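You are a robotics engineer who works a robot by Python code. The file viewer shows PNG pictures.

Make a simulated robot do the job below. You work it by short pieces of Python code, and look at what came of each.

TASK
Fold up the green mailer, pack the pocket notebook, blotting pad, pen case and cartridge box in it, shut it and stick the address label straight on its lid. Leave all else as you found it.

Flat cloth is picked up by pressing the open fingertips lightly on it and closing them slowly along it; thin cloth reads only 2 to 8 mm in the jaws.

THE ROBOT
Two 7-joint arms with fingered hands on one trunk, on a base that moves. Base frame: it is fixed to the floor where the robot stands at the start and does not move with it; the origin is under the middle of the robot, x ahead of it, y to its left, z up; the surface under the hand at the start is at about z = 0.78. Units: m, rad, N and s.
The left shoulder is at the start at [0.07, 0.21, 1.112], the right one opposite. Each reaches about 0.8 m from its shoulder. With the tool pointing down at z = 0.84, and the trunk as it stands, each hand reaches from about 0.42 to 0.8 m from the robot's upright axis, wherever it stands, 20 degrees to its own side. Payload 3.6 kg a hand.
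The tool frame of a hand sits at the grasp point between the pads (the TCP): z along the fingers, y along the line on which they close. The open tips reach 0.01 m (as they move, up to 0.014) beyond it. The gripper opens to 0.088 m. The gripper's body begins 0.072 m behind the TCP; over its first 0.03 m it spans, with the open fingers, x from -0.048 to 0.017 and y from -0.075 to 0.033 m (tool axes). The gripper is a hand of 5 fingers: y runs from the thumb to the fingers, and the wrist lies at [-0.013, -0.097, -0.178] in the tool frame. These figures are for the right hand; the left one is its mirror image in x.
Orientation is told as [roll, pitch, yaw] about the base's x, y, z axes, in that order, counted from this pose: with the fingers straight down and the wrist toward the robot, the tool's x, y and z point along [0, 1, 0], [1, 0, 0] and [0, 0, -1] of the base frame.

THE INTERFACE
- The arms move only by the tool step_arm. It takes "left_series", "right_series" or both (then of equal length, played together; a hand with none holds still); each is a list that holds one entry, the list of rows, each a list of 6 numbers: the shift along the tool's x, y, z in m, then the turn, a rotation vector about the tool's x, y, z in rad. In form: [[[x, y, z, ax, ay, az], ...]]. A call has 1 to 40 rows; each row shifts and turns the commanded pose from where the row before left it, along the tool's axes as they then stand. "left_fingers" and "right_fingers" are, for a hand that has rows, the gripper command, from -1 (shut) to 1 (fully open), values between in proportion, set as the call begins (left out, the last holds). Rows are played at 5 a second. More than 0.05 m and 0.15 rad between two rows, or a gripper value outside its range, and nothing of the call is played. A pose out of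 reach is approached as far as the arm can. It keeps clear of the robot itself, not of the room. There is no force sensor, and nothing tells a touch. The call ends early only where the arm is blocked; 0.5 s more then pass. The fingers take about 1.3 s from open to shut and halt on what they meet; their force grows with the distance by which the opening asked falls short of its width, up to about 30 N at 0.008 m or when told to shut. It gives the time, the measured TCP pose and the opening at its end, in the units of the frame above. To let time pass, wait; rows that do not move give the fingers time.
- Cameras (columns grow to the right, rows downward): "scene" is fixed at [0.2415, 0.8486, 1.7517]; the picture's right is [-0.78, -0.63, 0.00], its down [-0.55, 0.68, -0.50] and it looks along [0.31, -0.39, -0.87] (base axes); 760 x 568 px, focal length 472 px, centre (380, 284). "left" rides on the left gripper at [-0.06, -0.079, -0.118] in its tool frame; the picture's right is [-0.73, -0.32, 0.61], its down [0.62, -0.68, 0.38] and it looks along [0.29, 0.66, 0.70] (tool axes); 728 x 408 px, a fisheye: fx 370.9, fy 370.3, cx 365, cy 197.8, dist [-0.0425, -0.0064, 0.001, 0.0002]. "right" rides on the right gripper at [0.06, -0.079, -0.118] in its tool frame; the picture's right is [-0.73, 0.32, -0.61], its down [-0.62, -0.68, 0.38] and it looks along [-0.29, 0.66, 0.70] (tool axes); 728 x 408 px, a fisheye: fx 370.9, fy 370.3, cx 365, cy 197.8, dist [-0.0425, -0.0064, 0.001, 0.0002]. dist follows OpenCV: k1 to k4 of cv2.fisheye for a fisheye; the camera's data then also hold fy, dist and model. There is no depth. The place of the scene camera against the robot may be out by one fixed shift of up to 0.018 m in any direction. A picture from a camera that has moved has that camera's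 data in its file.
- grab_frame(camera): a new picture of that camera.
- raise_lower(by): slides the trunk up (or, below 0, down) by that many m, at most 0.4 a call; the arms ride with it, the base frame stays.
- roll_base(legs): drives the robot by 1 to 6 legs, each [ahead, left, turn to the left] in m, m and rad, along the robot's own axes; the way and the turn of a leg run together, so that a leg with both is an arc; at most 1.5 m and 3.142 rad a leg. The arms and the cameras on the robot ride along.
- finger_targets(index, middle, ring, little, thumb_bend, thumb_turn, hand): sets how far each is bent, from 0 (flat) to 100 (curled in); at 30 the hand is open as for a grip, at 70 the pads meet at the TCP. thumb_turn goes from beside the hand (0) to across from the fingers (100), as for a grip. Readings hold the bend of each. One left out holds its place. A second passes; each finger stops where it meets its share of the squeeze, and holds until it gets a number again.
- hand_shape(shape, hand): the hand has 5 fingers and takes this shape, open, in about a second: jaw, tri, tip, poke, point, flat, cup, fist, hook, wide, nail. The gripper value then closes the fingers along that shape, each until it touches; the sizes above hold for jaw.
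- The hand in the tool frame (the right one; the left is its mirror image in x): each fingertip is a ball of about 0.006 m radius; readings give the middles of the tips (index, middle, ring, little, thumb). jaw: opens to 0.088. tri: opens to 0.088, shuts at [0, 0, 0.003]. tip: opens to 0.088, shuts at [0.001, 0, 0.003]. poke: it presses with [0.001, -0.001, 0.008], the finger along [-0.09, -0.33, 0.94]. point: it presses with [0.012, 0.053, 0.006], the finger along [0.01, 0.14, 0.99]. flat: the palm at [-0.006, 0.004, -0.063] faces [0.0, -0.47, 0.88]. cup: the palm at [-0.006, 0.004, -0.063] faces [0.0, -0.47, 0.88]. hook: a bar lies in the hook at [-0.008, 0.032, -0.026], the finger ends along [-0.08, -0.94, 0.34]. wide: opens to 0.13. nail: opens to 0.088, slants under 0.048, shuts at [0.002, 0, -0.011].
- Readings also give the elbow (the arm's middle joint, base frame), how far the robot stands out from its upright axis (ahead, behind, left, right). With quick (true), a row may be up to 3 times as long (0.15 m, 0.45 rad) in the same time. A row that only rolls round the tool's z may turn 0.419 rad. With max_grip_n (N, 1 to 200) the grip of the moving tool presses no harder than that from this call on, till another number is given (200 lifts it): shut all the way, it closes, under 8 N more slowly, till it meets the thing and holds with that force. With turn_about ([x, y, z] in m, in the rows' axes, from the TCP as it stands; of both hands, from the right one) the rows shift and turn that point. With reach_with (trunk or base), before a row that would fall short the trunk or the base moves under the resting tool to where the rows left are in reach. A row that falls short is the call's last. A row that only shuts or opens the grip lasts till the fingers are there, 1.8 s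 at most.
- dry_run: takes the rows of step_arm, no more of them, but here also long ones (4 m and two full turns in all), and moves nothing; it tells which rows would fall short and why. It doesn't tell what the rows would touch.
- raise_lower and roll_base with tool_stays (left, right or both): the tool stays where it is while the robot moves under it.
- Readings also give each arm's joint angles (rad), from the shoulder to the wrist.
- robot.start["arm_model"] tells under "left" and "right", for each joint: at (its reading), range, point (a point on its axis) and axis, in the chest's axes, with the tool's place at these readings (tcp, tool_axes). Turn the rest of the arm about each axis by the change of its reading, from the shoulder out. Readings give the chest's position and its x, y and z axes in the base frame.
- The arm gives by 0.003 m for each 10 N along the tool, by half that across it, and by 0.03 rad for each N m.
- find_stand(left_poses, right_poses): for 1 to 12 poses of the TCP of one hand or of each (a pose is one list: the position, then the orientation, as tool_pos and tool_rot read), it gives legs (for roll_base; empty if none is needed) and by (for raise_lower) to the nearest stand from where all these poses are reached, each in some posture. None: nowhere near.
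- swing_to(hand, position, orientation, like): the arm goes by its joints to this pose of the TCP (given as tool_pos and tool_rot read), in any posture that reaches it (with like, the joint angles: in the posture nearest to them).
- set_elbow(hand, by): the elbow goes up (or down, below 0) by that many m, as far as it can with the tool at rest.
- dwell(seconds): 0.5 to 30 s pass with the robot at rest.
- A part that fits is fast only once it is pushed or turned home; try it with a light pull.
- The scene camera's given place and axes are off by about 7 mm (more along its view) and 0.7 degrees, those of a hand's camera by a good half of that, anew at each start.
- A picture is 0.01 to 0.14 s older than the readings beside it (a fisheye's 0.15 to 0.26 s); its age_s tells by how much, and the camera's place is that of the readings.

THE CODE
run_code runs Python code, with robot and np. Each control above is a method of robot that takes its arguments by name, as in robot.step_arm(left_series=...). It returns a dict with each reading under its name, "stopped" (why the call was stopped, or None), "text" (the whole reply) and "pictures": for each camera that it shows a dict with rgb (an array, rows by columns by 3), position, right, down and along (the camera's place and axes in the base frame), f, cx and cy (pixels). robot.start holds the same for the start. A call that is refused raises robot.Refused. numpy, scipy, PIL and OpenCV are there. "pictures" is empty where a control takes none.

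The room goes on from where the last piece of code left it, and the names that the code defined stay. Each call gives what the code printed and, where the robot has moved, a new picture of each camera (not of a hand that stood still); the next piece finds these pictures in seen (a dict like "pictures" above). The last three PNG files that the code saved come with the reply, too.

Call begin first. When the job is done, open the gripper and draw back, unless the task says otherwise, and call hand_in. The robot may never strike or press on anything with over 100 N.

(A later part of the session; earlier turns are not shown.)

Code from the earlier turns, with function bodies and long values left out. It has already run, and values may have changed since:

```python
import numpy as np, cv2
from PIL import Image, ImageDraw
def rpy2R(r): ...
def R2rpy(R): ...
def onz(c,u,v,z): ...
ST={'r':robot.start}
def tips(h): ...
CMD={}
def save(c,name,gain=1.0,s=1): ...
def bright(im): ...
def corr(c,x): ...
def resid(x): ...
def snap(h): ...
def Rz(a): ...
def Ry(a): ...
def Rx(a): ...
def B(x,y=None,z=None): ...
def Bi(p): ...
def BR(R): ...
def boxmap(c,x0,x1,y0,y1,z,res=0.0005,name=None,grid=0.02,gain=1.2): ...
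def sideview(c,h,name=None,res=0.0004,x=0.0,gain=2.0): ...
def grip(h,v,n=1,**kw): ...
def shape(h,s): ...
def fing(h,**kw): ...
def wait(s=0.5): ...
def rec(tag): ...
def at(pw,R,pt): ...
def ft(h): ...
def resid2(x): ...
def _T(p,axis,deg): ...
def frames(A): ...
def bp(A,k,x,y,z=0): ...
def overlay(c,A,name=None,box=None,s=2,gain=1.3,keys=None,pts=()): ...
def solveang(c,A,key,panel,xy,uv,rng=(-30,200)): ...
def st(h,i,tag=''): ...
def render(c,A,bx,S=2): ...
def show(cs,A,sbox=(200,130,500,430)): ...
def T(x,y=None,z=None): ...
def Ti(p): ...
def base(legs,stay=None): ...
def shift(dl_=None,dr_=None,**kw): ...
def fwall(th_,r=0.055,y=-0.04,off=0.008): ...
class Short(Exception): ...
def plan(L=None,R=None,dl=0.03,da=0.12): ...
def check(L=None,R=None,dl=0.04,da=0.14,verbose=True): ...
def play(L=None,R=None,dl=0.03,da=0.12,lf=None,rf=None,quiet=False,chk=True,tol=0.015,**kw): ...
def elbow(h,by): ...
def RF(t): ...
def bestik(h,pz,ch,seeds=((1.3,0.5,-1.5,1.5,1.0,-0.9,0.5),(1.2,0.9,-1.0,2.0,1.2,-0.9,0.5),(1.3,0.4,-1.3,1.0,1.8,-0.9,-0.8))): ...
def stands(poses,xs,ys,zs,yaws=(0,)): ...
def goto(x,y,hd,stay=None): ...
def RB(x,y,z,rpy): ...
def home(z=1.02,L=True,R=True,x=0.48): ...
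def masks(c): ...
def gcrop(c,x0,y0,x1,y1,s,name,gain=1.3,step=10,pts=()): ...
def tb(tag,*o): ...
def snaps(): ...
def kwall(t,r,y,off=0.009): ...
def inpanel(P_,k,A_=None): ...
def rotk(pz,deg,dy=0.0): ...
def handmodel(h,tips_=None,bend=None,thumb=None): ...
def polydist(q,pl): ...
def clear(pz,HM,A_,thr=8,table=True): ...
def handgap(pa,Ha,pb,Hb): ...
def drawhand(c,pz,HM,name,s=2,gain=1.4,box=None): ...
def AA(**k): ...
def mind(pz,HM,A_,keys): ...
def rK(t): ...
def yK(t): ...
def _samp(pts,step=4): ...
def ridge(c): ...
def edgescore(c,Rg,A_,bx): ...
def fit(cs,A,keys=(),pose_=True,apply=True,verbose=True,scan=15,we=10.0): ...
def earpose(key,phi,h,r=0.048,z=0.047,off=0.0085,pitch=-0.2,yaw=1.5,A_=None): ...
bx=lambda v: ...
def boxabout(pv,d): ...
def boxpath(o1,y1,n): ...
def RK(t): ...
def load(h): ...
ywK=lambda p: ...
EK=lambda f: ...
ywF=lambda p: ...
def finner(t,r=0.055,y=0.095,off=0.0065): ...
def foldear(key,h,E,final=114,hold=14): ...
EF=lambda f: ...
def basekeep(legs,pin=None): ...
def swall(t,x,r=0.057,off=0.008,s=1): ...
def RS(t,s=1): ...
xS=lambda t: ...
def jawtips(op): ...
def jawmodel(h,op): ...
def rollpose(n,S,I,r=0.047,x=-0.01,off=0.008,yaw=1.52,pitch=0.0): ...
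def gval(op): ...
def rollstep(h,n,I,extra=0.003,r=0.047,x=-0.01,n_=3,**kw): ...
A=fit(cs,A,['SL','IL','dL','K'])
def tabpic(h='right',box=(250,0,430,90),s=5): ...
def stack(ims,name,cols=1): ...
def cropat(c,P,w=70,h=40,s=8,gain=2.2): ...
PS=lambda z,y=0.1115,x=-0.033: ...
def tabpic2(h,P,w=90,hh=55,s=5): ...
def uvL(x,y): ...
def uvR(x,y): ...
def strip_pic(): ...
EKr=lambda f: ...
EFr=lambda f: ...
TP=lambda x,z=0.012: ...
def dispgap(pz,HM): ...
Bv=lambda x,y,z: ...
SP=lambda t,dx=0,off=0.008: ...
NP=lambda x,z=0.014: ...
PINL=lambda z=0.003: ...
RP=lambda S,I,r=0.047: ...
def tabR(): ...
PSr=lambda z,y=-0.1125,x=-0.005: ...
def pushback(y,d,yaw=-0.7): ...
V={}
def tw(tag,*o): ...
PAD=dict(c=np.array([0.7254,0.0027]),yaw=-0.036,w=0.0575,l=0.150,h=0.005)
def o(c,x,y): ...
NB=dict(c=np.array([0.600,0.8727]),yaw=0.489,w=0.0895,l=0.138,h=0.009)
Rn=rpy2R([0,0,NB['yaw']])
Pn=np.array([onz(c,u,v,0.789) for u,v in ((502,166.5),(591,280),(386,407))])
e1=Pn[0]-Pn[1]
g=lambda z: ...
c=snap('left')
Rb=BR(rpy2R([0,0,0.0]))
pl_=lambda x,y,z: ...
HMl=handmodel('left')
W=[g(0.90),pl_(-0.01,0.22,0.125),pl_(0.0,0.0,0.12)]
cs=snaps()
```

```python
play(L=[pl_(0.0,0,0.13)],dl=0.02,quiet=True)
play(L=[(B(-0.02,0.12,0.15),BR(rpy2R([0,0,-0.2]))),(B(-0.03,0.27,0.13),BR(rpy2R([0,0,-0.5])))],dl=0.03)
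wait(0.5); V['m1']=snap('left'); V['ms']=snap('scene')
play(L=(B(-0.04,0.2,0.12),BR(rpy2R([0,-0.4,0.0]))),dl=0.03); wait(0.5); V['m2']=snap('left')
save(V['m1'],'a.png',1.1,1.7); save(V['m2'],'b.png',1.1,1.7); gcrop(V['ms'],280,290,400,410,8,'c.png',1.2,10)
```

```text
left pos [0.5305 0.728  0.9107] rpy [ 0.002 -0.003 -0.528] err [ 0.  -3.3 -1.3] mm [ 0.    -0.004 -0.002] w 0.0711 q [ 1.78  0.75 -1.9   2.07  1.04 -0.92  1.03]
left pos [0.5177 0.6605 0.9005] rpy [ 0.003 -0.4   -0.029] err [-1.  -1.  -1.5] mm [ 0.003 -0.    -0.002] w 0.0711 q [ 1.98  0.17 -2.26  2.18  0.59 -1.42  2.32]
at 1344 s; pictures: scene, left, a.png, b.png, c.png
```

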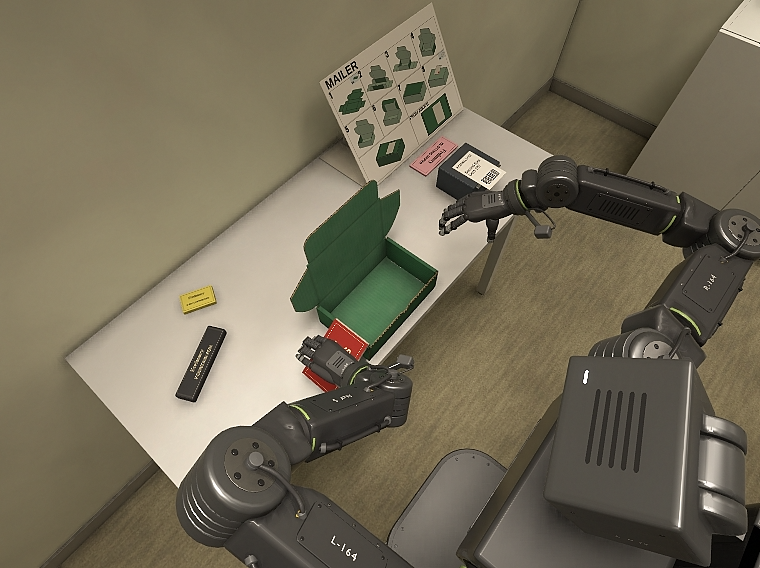

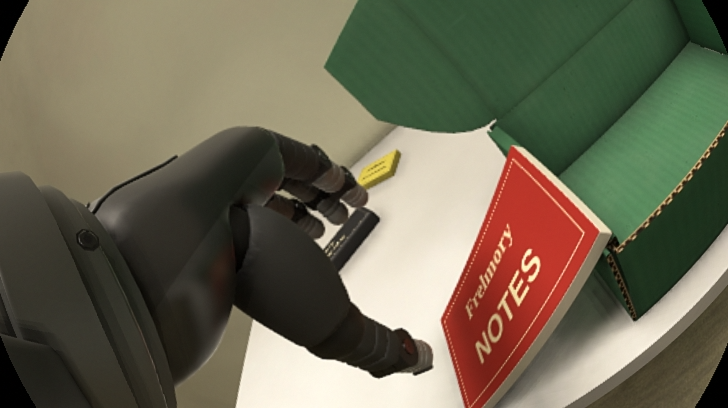

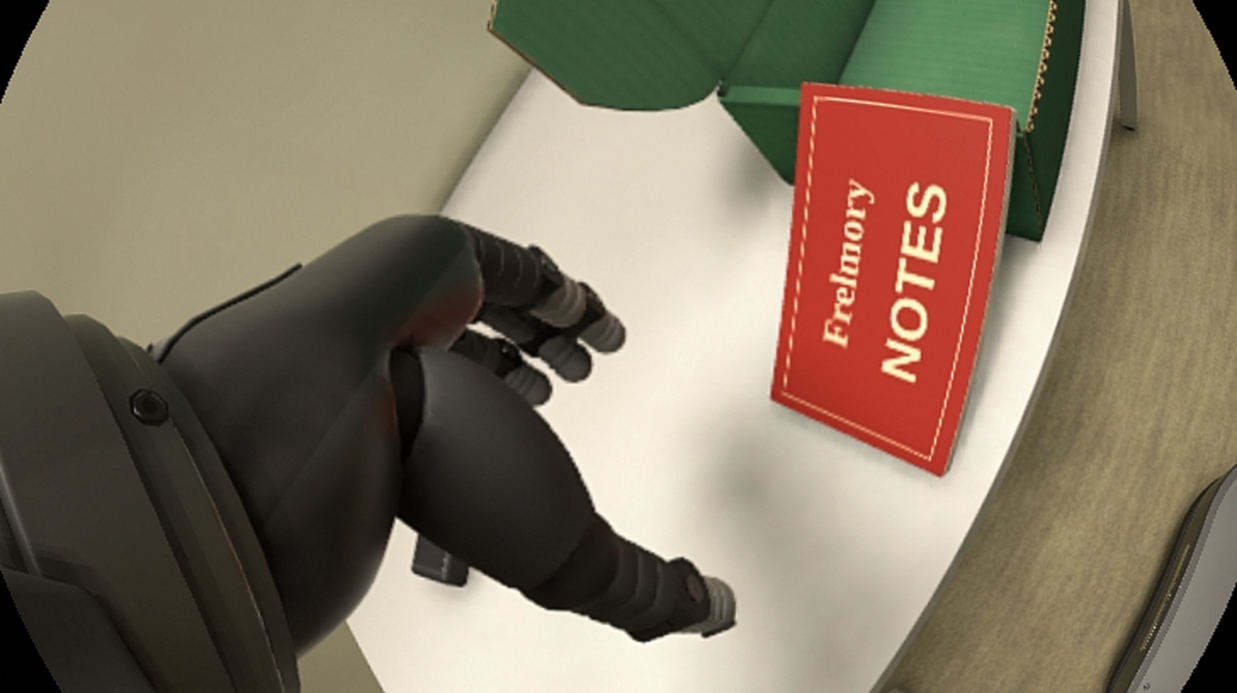

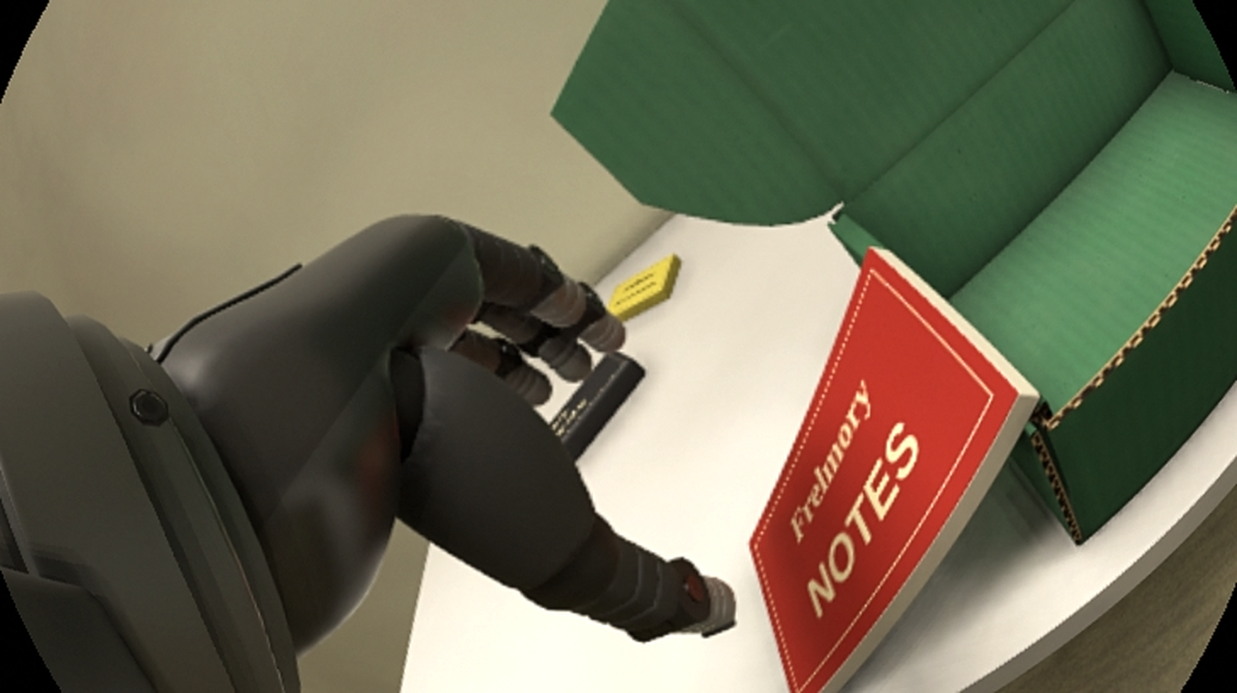

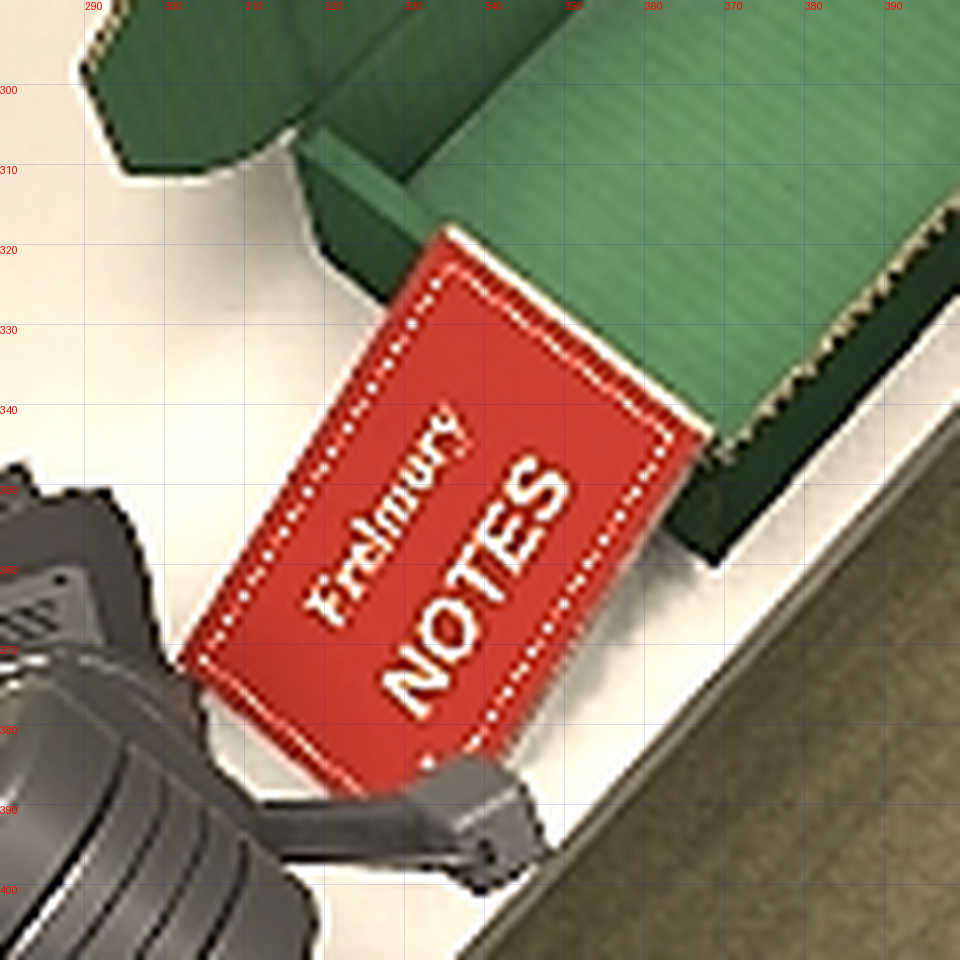

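```python
m1,m2=V['m1'],V['m2']
a=tb('far top',o(m1,803,83),o(m2,869,248)); b=tb('near top',o(m1,1013,107),o(m2,1021,393)); d=tb('far bot',o(m1,771,398),o(m2,750,542))
print(np.linalg.norm(a-b),np.linalg.norm(a-d))
ey=(a-b)/np.linalg.norm(a-b); ex=(d-a); ex-=ey*(ex@ey); ex/=np.linalg.norm(ex); ez=np.cross(ex,ey)
Rt=np.c_[ex,ey,ez]; cN=(b+d)/2; print('centre top',Bi(cN),'rpy',R2rpy(Rt))
gN=lambda dep:at(cN+ez*dep,Rt,[0.002,0,0.002])
HMw=handmodel('left')
print(clear(gN(0.008),HMw,A,thr=15))
Rb=BR(rpy2R([0,0,0.0]))
print(check(L=[gN(-0.05),gN(0.008),(gN(0.008)[0]+[0,0,0.03],Rt),pl_(-0.015,0.16,0.11),pl_(0.0,0.0,0.105),pl_(0.005,0,0.0095)]))
```

```text
far top [ 20.6 115.8  84.3] [0.1 0.1]
near top [-69.  114.1  83.8] [0.1 0.1]
far bot [ 20.1 229.9   4.1] [0.2 0.2]
0.08962227139024623 0.13949199929068748
centre top [-0.0245  0.172   0.0439] rpy [-0.6133 -0.0059 -0.0078]
[]
check 22 ok
{}
at 1344 s; pictures: scene
```

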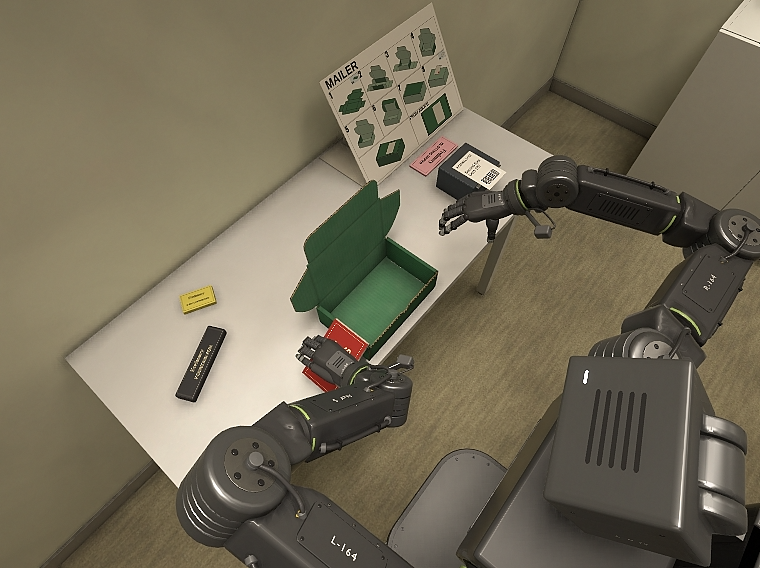

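```python
grip('left',0.66,n=3)
play(L=[(B(-0.03,0.22,0.11),BR(rpy2R([-0.3,-0.1,0.0]))),gN(-0.04),gN(0.0)],dl=0.02); play(L=gN(0.0095),dl=0.004)
print(np.round((tips('left')-cN)@Rt*1000,1))
grip('left',0.15,n=5,max_grip_n=10); wait(0.5)
print(ST['r']['left_grip_width'],np.round((tips('left')-cN)@Rt*1000,1).tolist())
c1=snap('left')
play(L=(CMD['left'][0]+[0,0.003,0.012],Rt),dl=0.006,quiet=True); wait(0.5); c2=snap('left'); w2=ST['r']['left_grip_width']
wait(2); c3=snap('left'); print(w2,ST['r']['left_grip_width'])
stack([Image.fromarray(np.asarray(c['rgb'])).crop((300,80,620,408)).resize((640,656),Image.LANCZOS) for c in (c1,c2,c3)],'a.png',3)
```

```text
left pos [0.5345 0.6328 0.8284] rpy [-0.607 -0.01  -0.009] err [ 1.1  0.1 -0.3] mm [ 0.006 -0.004 -0.001] w 0.1082 q [ 1.58  0.53 -2.08  1.96  0.35 -0.72  2.35]
left pos [0.5341 0.6276 0.8209] rpy [-0.61  -0.011 -0.009] err [ 0.6  0.4 -0.1] mm [ 0.003 -0.005 -0.001] w 0.1082 q [ 1.55  0.51 -2.07  1.94  0.34 -0.73  2.36]
[[ -7.5  59.5   3.7]
 [  6.7  60.5   4.5]
 [ 22.1  60.8   1. ]
 [ 33.9  56.7 -15.7]
 [ -1.9 -59.3   3.4]]
0.0889 [[-8.2, 52.9, 7.1], [6.8, 50.3, 9.1], [20.2, 50.6, 6.8], [33.3, 43.9, -6.8], [-2.6, -50.1, 7.8]]
0.0889 0.0889
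at 1355 s; pictures: scene, left, a.png
```

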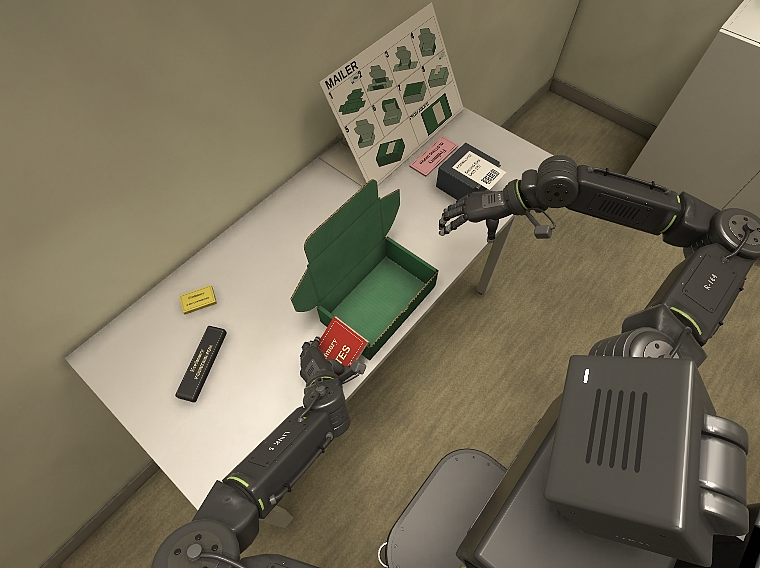

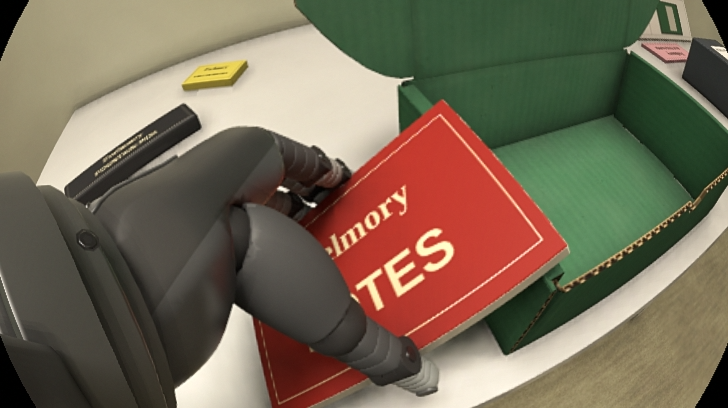

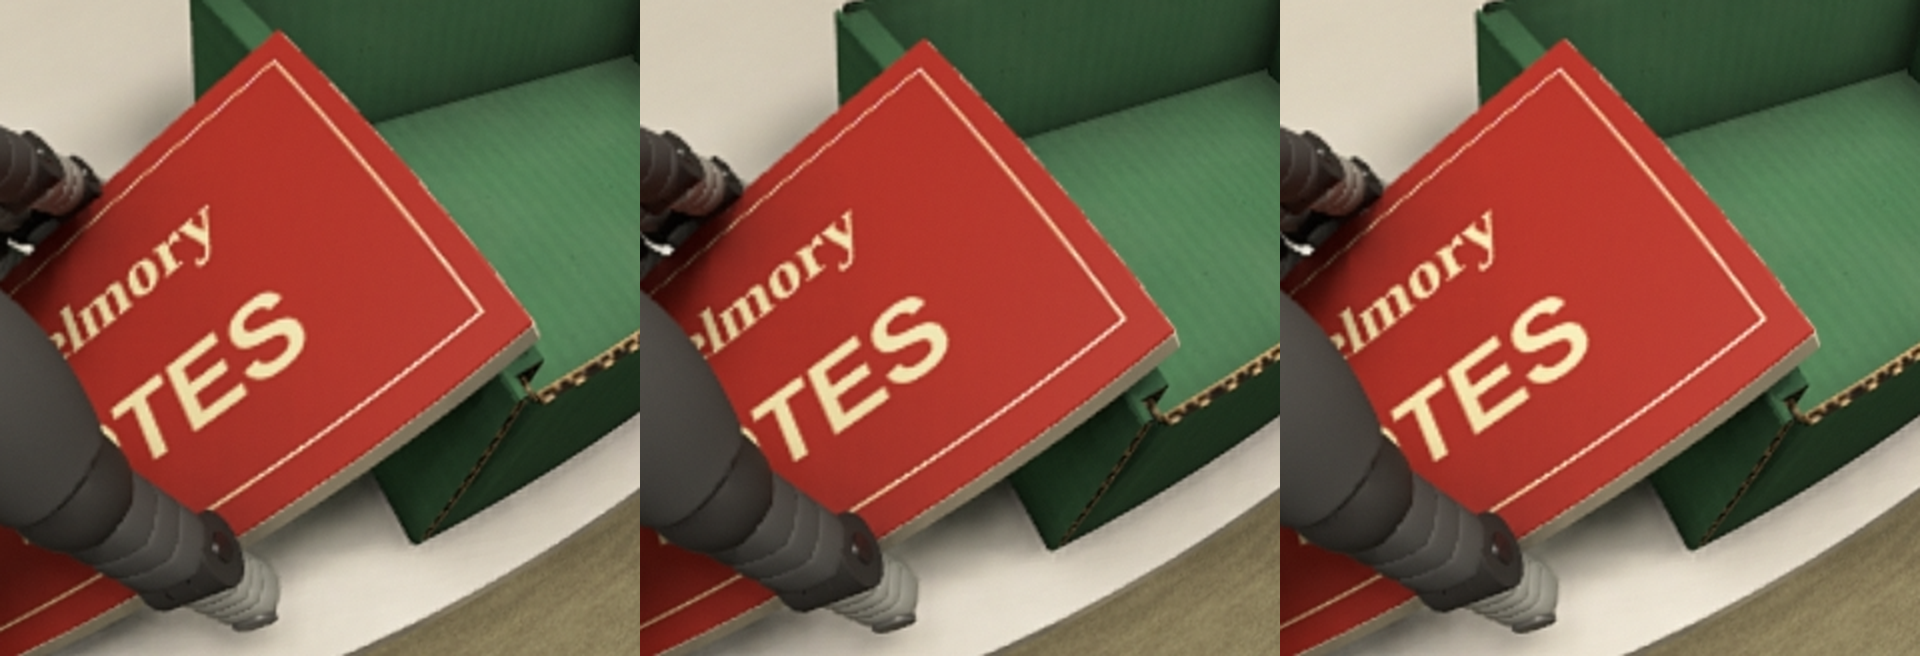

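```python
def held(h,wmin):
    w=ST['r'][h+'_grip_width']; print('w',w)
    if w<wmin: raise Short('lost')
cs=[snap('scene'),snap('right')]; fit(cs,A,[],scan=0)
Rb=BR(rpy2R([0,0,0.0]))
play(L=[(B(-0.022,0.172,0.075),BR(rpy2R([-0.4,0,0]))),pl_(-0.015,0.15,0.102)],dl=0.012,da=0.07,quiet=True); held('left',0.083)
play(L=[pl_(0.0,0.0,0.10)],dl=0.02,quiet=True); held('left',0.083)
play(L=[pl_(0.004,0,0.06),pl_(0.005,0,0.016)],dl=0.012,quiet=True); held('left',0.083)
cs=snaps(); save(cs[1],'b.png',1.3,1.7)
```

```text
box [ 0.5534  0.4595 -0.0186] {}
w 0.0881
w 0.088
w 0.088
at 1362 s; pictures: scene, left, b.png
```

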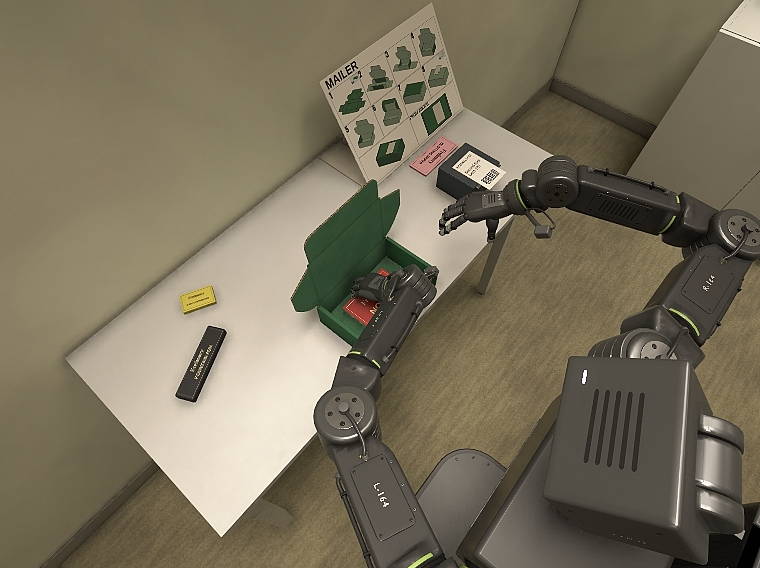

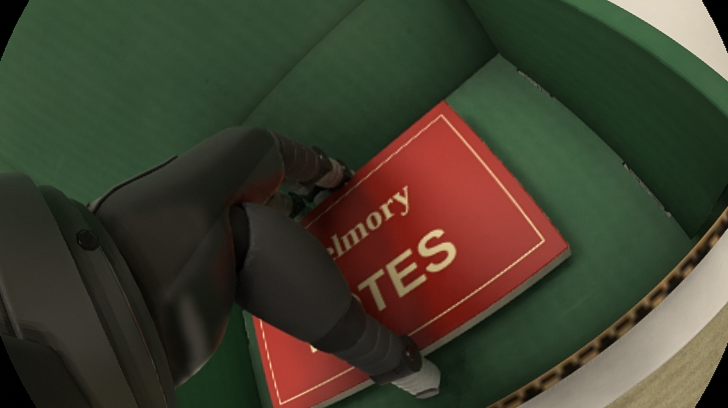

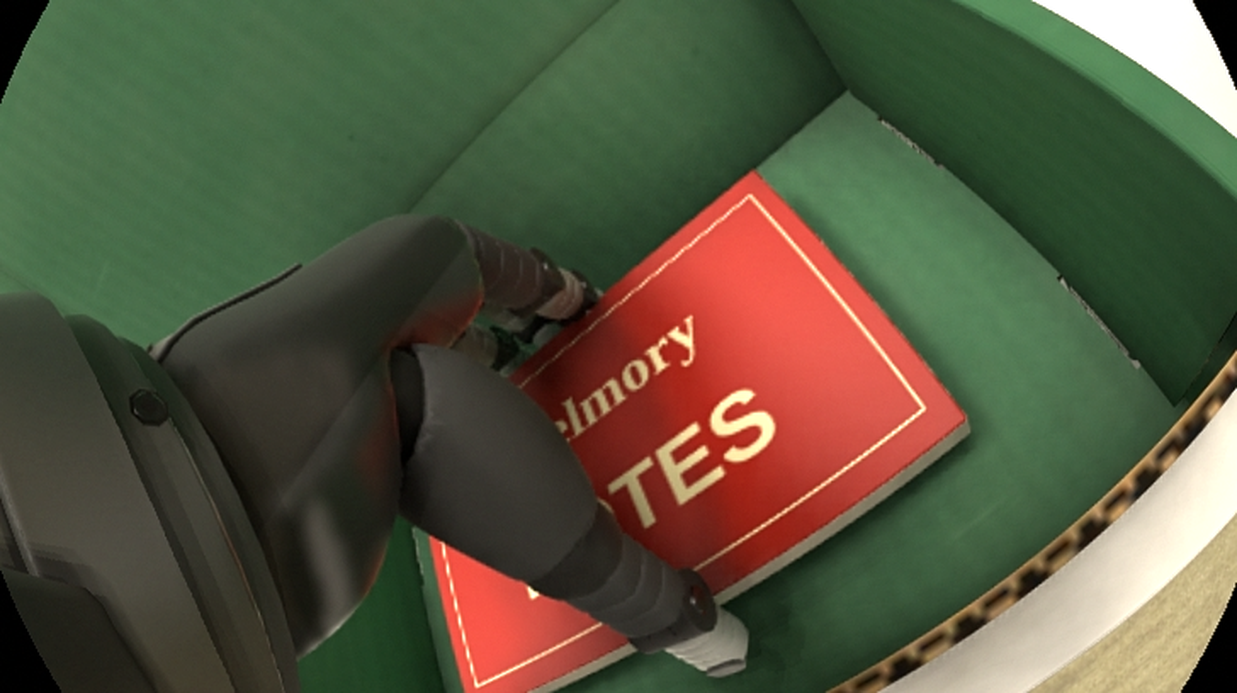

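```python
play(L=pl_(0.006,0,0.0078),dl=0.003); 
grip('left',0.53,n=4); wait(0.5); print(ST['r']['left_grip_width'])
play(L=[pl_(0.005,0,0.03)],dl=0.008,quiet=True); play(L=[pl_(-0.005,0,0.12),(B(-0.05,0.12,0.15),BR(rpy2R([0,0,-0.6])))],dl=0.025,quiet=True)
shape('left','jaw')
cs=snaps(); A.update(fit(cs,A,['K','SL','F'],scan=3)); show(cs,A)
```

```text
left pos [0.561  0.4556 0.7933] rpy [-0.002 -0.003 -0.017] err [ 1.6 -1.7  3.5] mm [-0.002 -0.003  0.002] w 0.0881 q [ 1.29 -0.31 -1.71  1.01  0.71 -1.29  1.51]
0.0991
box [ 0.5579  0.4587 -0.0186] {'K': 86.8, 'SL': 90.0, 'F': 88.4}
at 1371 s; pictures: scene, left, a.png, b.png, c.png
```

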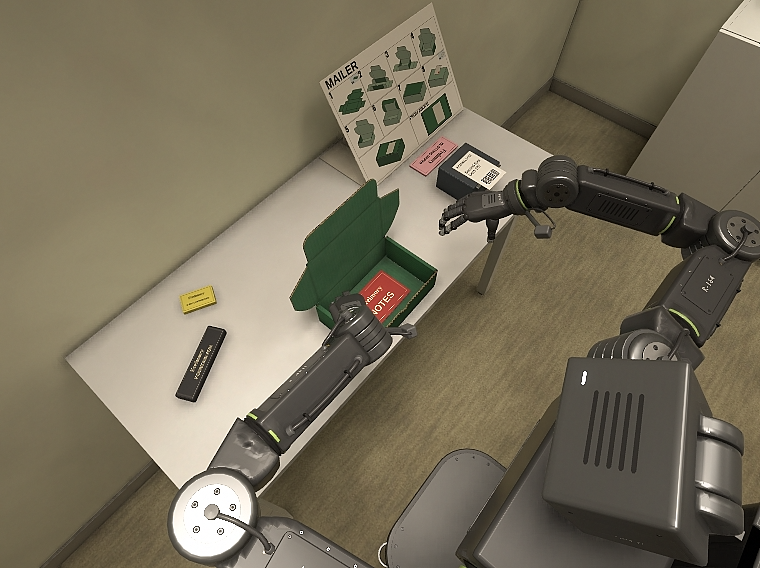

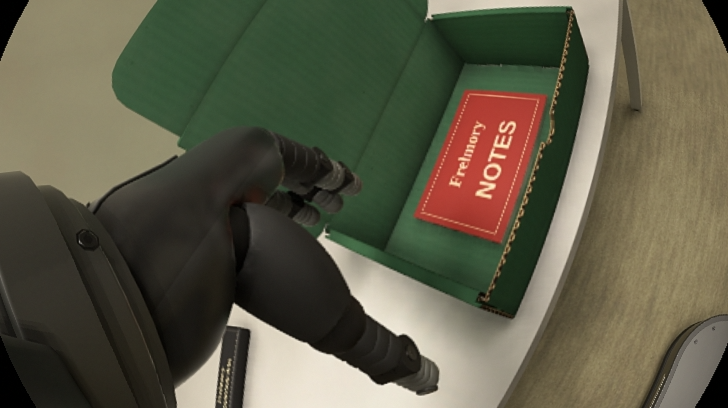

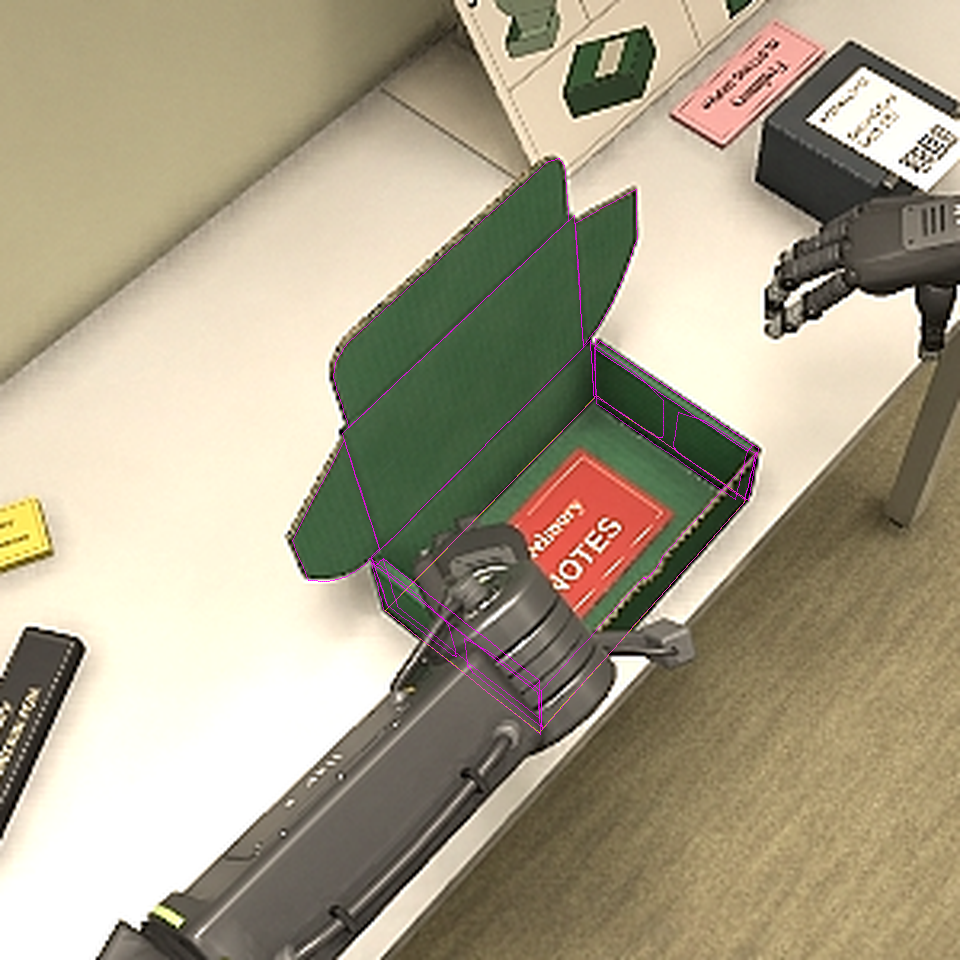

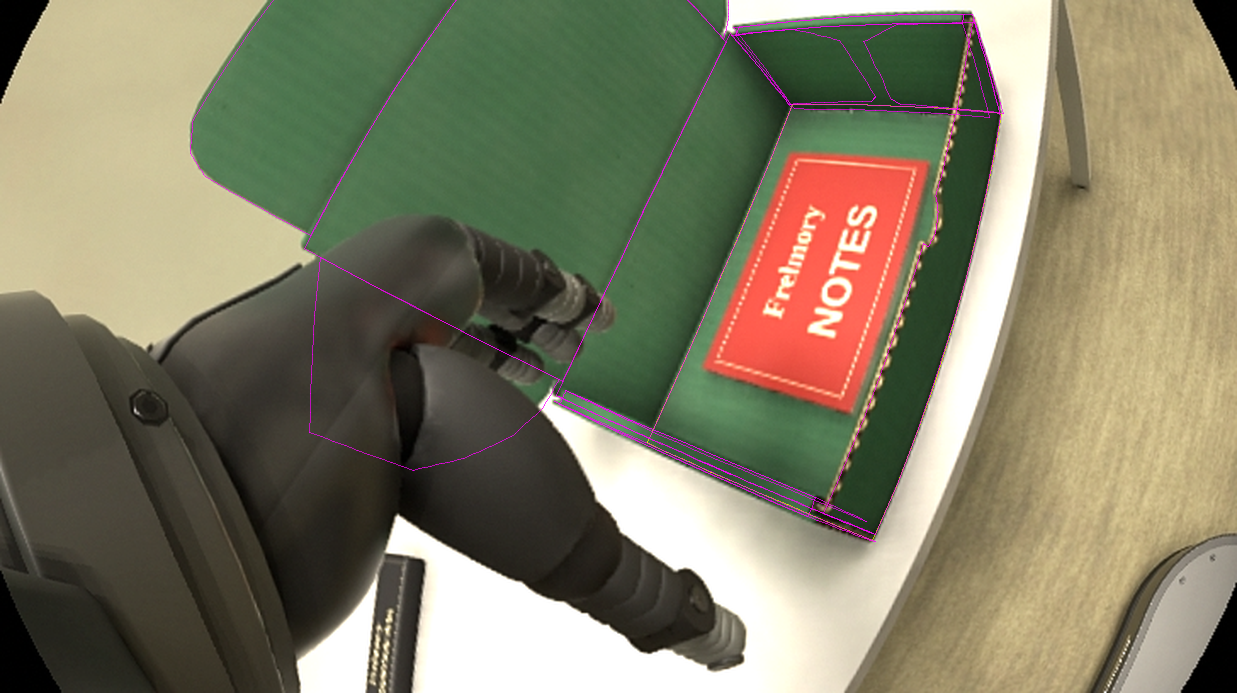

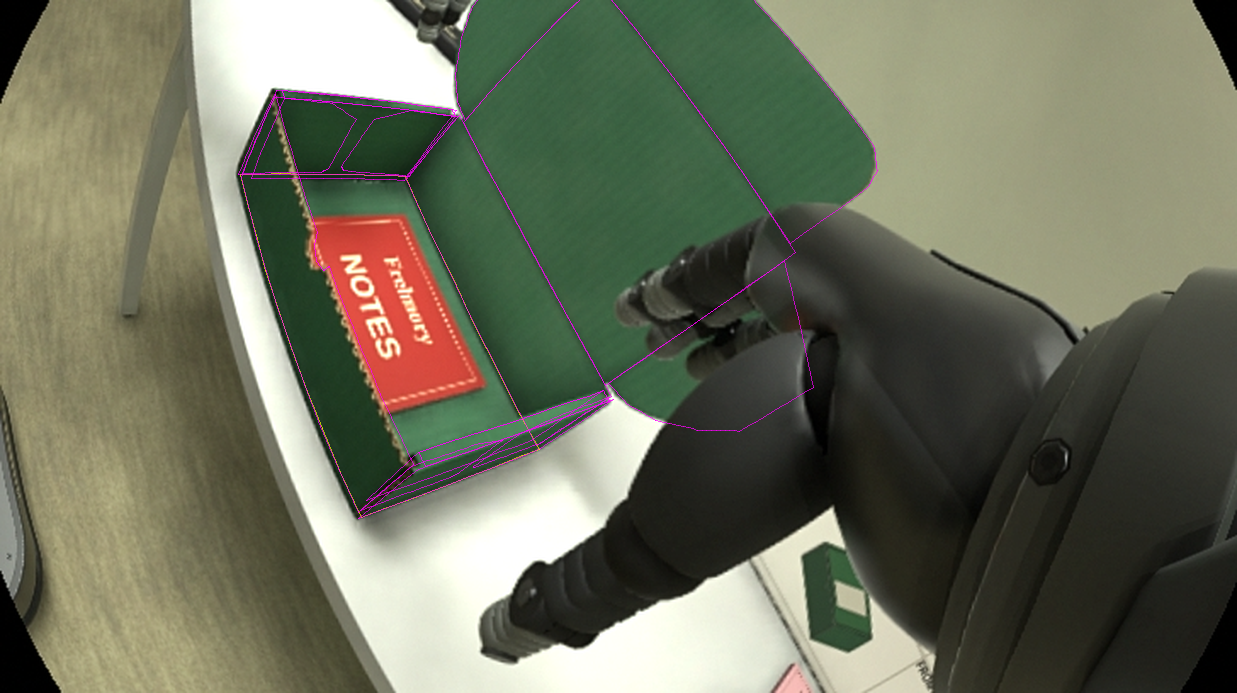

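```python
Rp0=rpy2R([0,0,-0.036]); Rp1=rpy2R([0,0,np.pi/2-0.037])
eP=T(np.array([-0.1705-0.016,-0.245,0])); print(eP)
poses=[('right',(np.array([0.7254,0.029,0.79]),Rp0)),('right',(np.array([0.72,0.216,0.79]),Rp0)),('right',(np.array([0.56,0.22,0.79]),rpy2R([0,0,0.7]))),('right',(np.r_[eP[:2],0.785],Rp1)),('right',(B(0.01,0.026,0.02),BR(rpy2R([0,0,0]))))]
stands(poses,[-0.04,0.0,0.04],[0.15,0.25,0.35],[1.115],[-0.2,0.0,0.2])
shape('right','tri')
for v in (1.0,0.6,0.3): grip('right',v,n=3); print(v,ST['r']['right_grip_width'],np.round(np.array(ft('right'))*1000,1).tolist())
```

```text
[0.4363 0.2226 0.782 ]
(0.1674580445745406, -0.04, 0.35, 1.115, 0.2, array([0.44, 0.56, 0.69, 0.59, 0.17]))
(0.16094897310398593, 0.04, 0.35, 1.115, 0.0, array([0.63, 0.44, 0.61, 0.51, 0.16]))
(0.15988676438829175, 0.0, 0.35, 1.115, 0.0, array([0.51, 0.54, 0.63, 0.54, 0.16]))
(0.15936308296910462, 0.0, 0.25, 1.115, 0.2, array([0.57, 0.41, 0.56, 0.53, 0.16]))
(0.13939645370093356, 0.0, 0.35, 1.115, 0.2, array([0.68, 0.47, 0.68, 0.51, 0.14]))
(0.11787846922275969, 0.04, 0.25, 1.115, 0.2, array([0.52, 0.32, 0.51, 0.38, 0.12]))
(0.034320209245658206, -0.04, 0.25, 1.115, 0.2, array([0.63, 0.47, 0.59, 0.61, 0.03]))
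(0.03382197875323989, 0.04, 0.35, 1.115, -0.2, array([0.48, 0.4 , 0.59, 0.5 , 0.03]))
1.0 0.0821 [[7.5, 47.8, 3.2], [-6.8, 50.8, 3.5], [-20.4, -5.4, -46.4], [-31.7, -6.8, -51.2], [0.7, -49.9, 1.9]]
0.6 0.0724 [[7.1, 39.8, 5.6], [-6.7, 40.1, 3.2], [-20.4, -5.4, -46.4], [-31.7, -6.8, -51.2], [-0.5, -41.3, 3.0]]
0.3 0.0575 [[7.9, 34.6, 3.8], [-6.9, 33.5, 2.4], [-20.8, -5.3, -46.7], [-30.4, -6.5, -52.3], [-0.4, -35.1, 3.5]]
at 1376 s; pictures: scene, right
```

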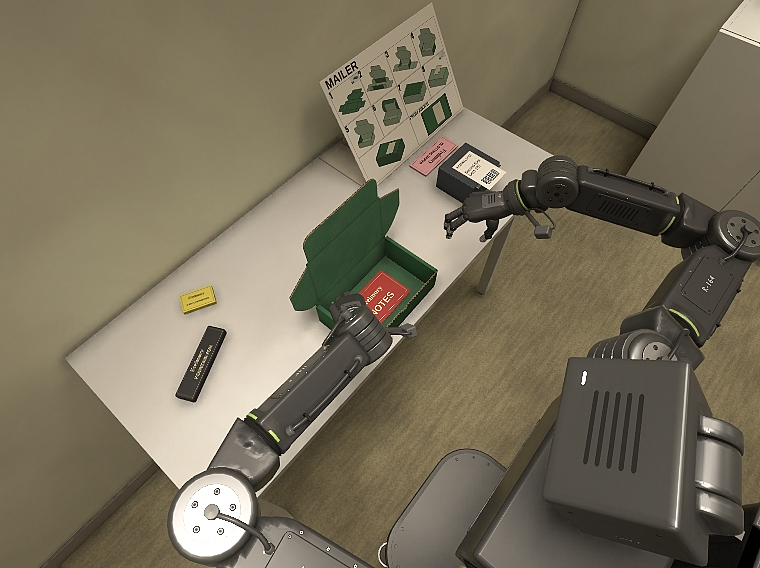

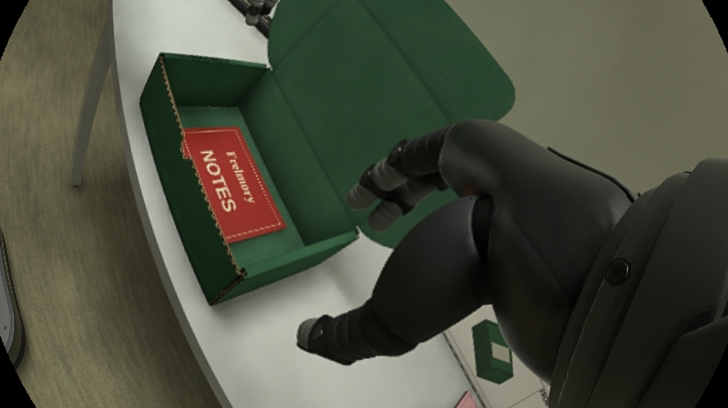

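```python
play(L=RB(0.40,0.33,1.0,[0,-0.2,-0.5]),R=RB(0.42,-0.30,0.99,[0,-0.2,0.6]),dl=0.04,quiet=True)
goto(0.015,0.33,0.03)
grip('right',gval(0.070),n=2)
gP=lambda z,c=None,yaw=None: at(np.r_[PAD['c'] if c is None else c,z],rpy2R([0,0,PAD['yaw'] if yaw is None else yaw]),[-0.026,0,0])
HMr=handmodel('right'); print('disp gap',dispgap(gP(0.79),HMr))
play(R=[(np.array([0.62,0.03,0.96]),rpy2R([0,-0.1,0.2])),gP(0.92),gP(0.84)],dl=0.03)
wait(0.5); c=snap('right')
def padover(c,cc,yaw,z,name,w=0.0575,l=0.15,s=1.7):
    Pc=[np.r_[cc,z]+Rz(yaw)@np.array([a*w/2,b*l/2,0]) for a,b in ((1,1),(1,-1),(-1,-1),(-1,1))]
    overlay(c,A,name,None,s,keys=[],pts=[p*(1-t)+q*t for p,q in zip(Pc,Pc[1:]+Pc[:1]) for t in np.linspace(0,1,6)[:-1]])
padover(c,PAD['c'],PAD['yaw'],0.7852,'a.png')
```

```text
[0.0171, 0.3378, 0.035]
disp gap -8
right pos [0.725  0.0297 0.8393] rpy [-0.     0.003 -0.033] err [-1.3  1.  -0.7] mm [0.    0.003 0.003] w 0.0707 q [ 1.52  0.72 -1.81  1.01  1.37 -0.72  0.52]
at 1387 s; pictures: scene, right, left, a.png
```

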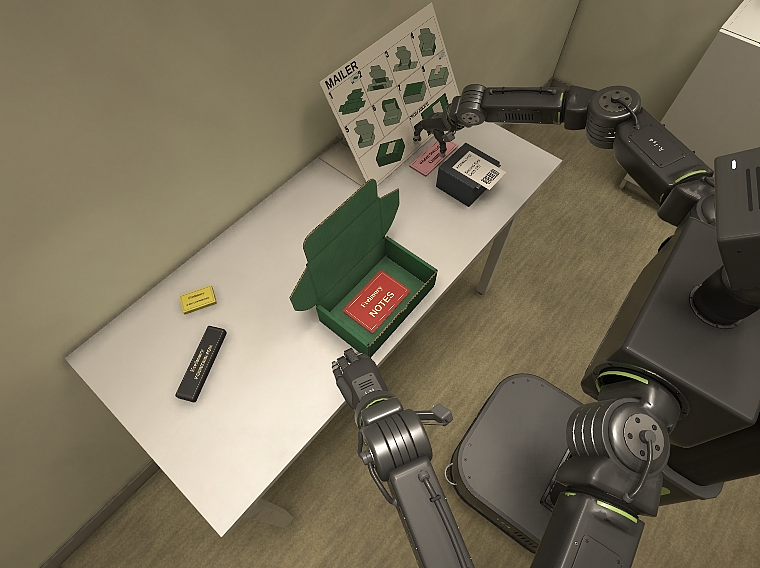

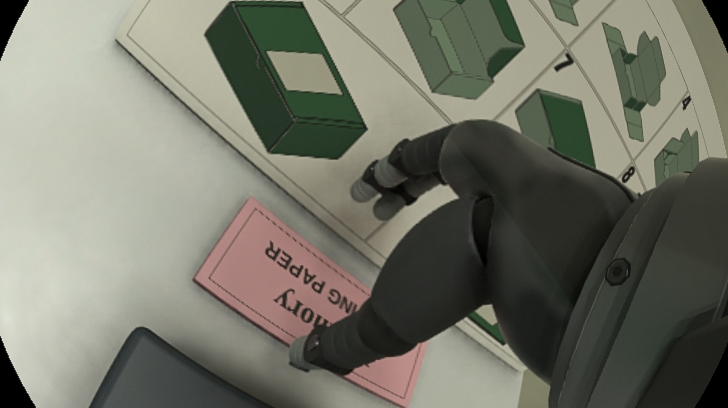

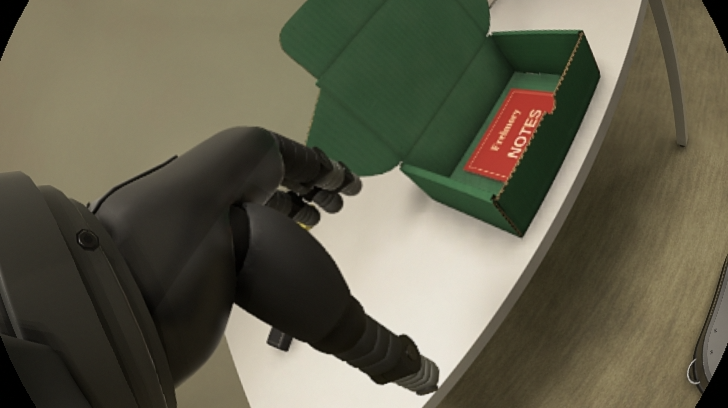

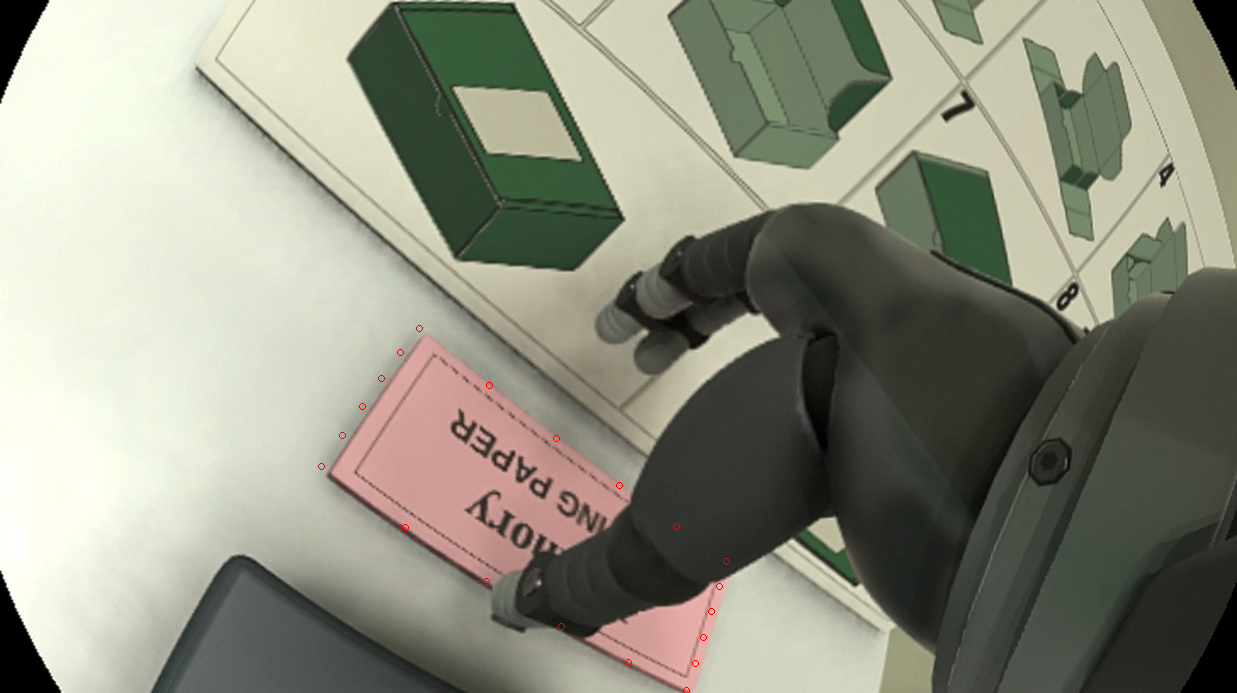

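```python
def dispgap(pz,HM):
    P=pz[0]+HM[0]@pz[1].T; lo=np.array([0.515,-0.03,0.7]); hi=np.array([0.657,0.09,0.858])
    return round(float((np.linalg.norm(np.maximum(0,np.maximum(lo-P,P-hi)),axis=1)-HM[1]).min())*1000)
PAD['c']=np.array([0.7256,-0.001])
print('disp gap',dispgap(gP(0.79),HMr))
play(R=gP(0.80),dl=0.012,quiet=True)
for z in (0.793,0.791,0.7895):
    play(R=gP(z),dl=0.002,quiet=True); print(z,load('right')[0],np.round(tips('right')[[0,1,4]],4).tolist())
grip('right',gval(0.045),n=6,max_grip_n=5); wait(0.5)
print(ST['r']['right_grip_width'],load('right')[0],np.round(tips('right')[[0,1,4]],4).tolist())
save(snap('right'),'a.png',1.3,1.7)
```

```text
disp gap 20
0.793 [-1.   1.2  0.4] [[0.7666, 0.0331, 0.7897], [0.766, 0.0187, 0.7905], [0.6837, 0.0276, 0.7907]]
0.791 [-0.4  2.6  1. ] [[0.7672, 0.0345, 0.7883], [0.7666, 0.0201, 0.7891], [0.6843, 0.029, 0.7893]]
0.7895 [-1.5  2.   2.6] [[0.7662, 0.0339, 0.7886], [0.7651, 0.0186, 0.7898], [0.6832, 0.0284, 0.7892]]
0.0546 [-0.  1.  1.] [[0.7592, 0.0318, 0.7863], [0.7589, 0.0178, 0.7878], [0.6933, 0.0274, 0.787]]
at 1393 s; pictures: scene, right, a.png
```

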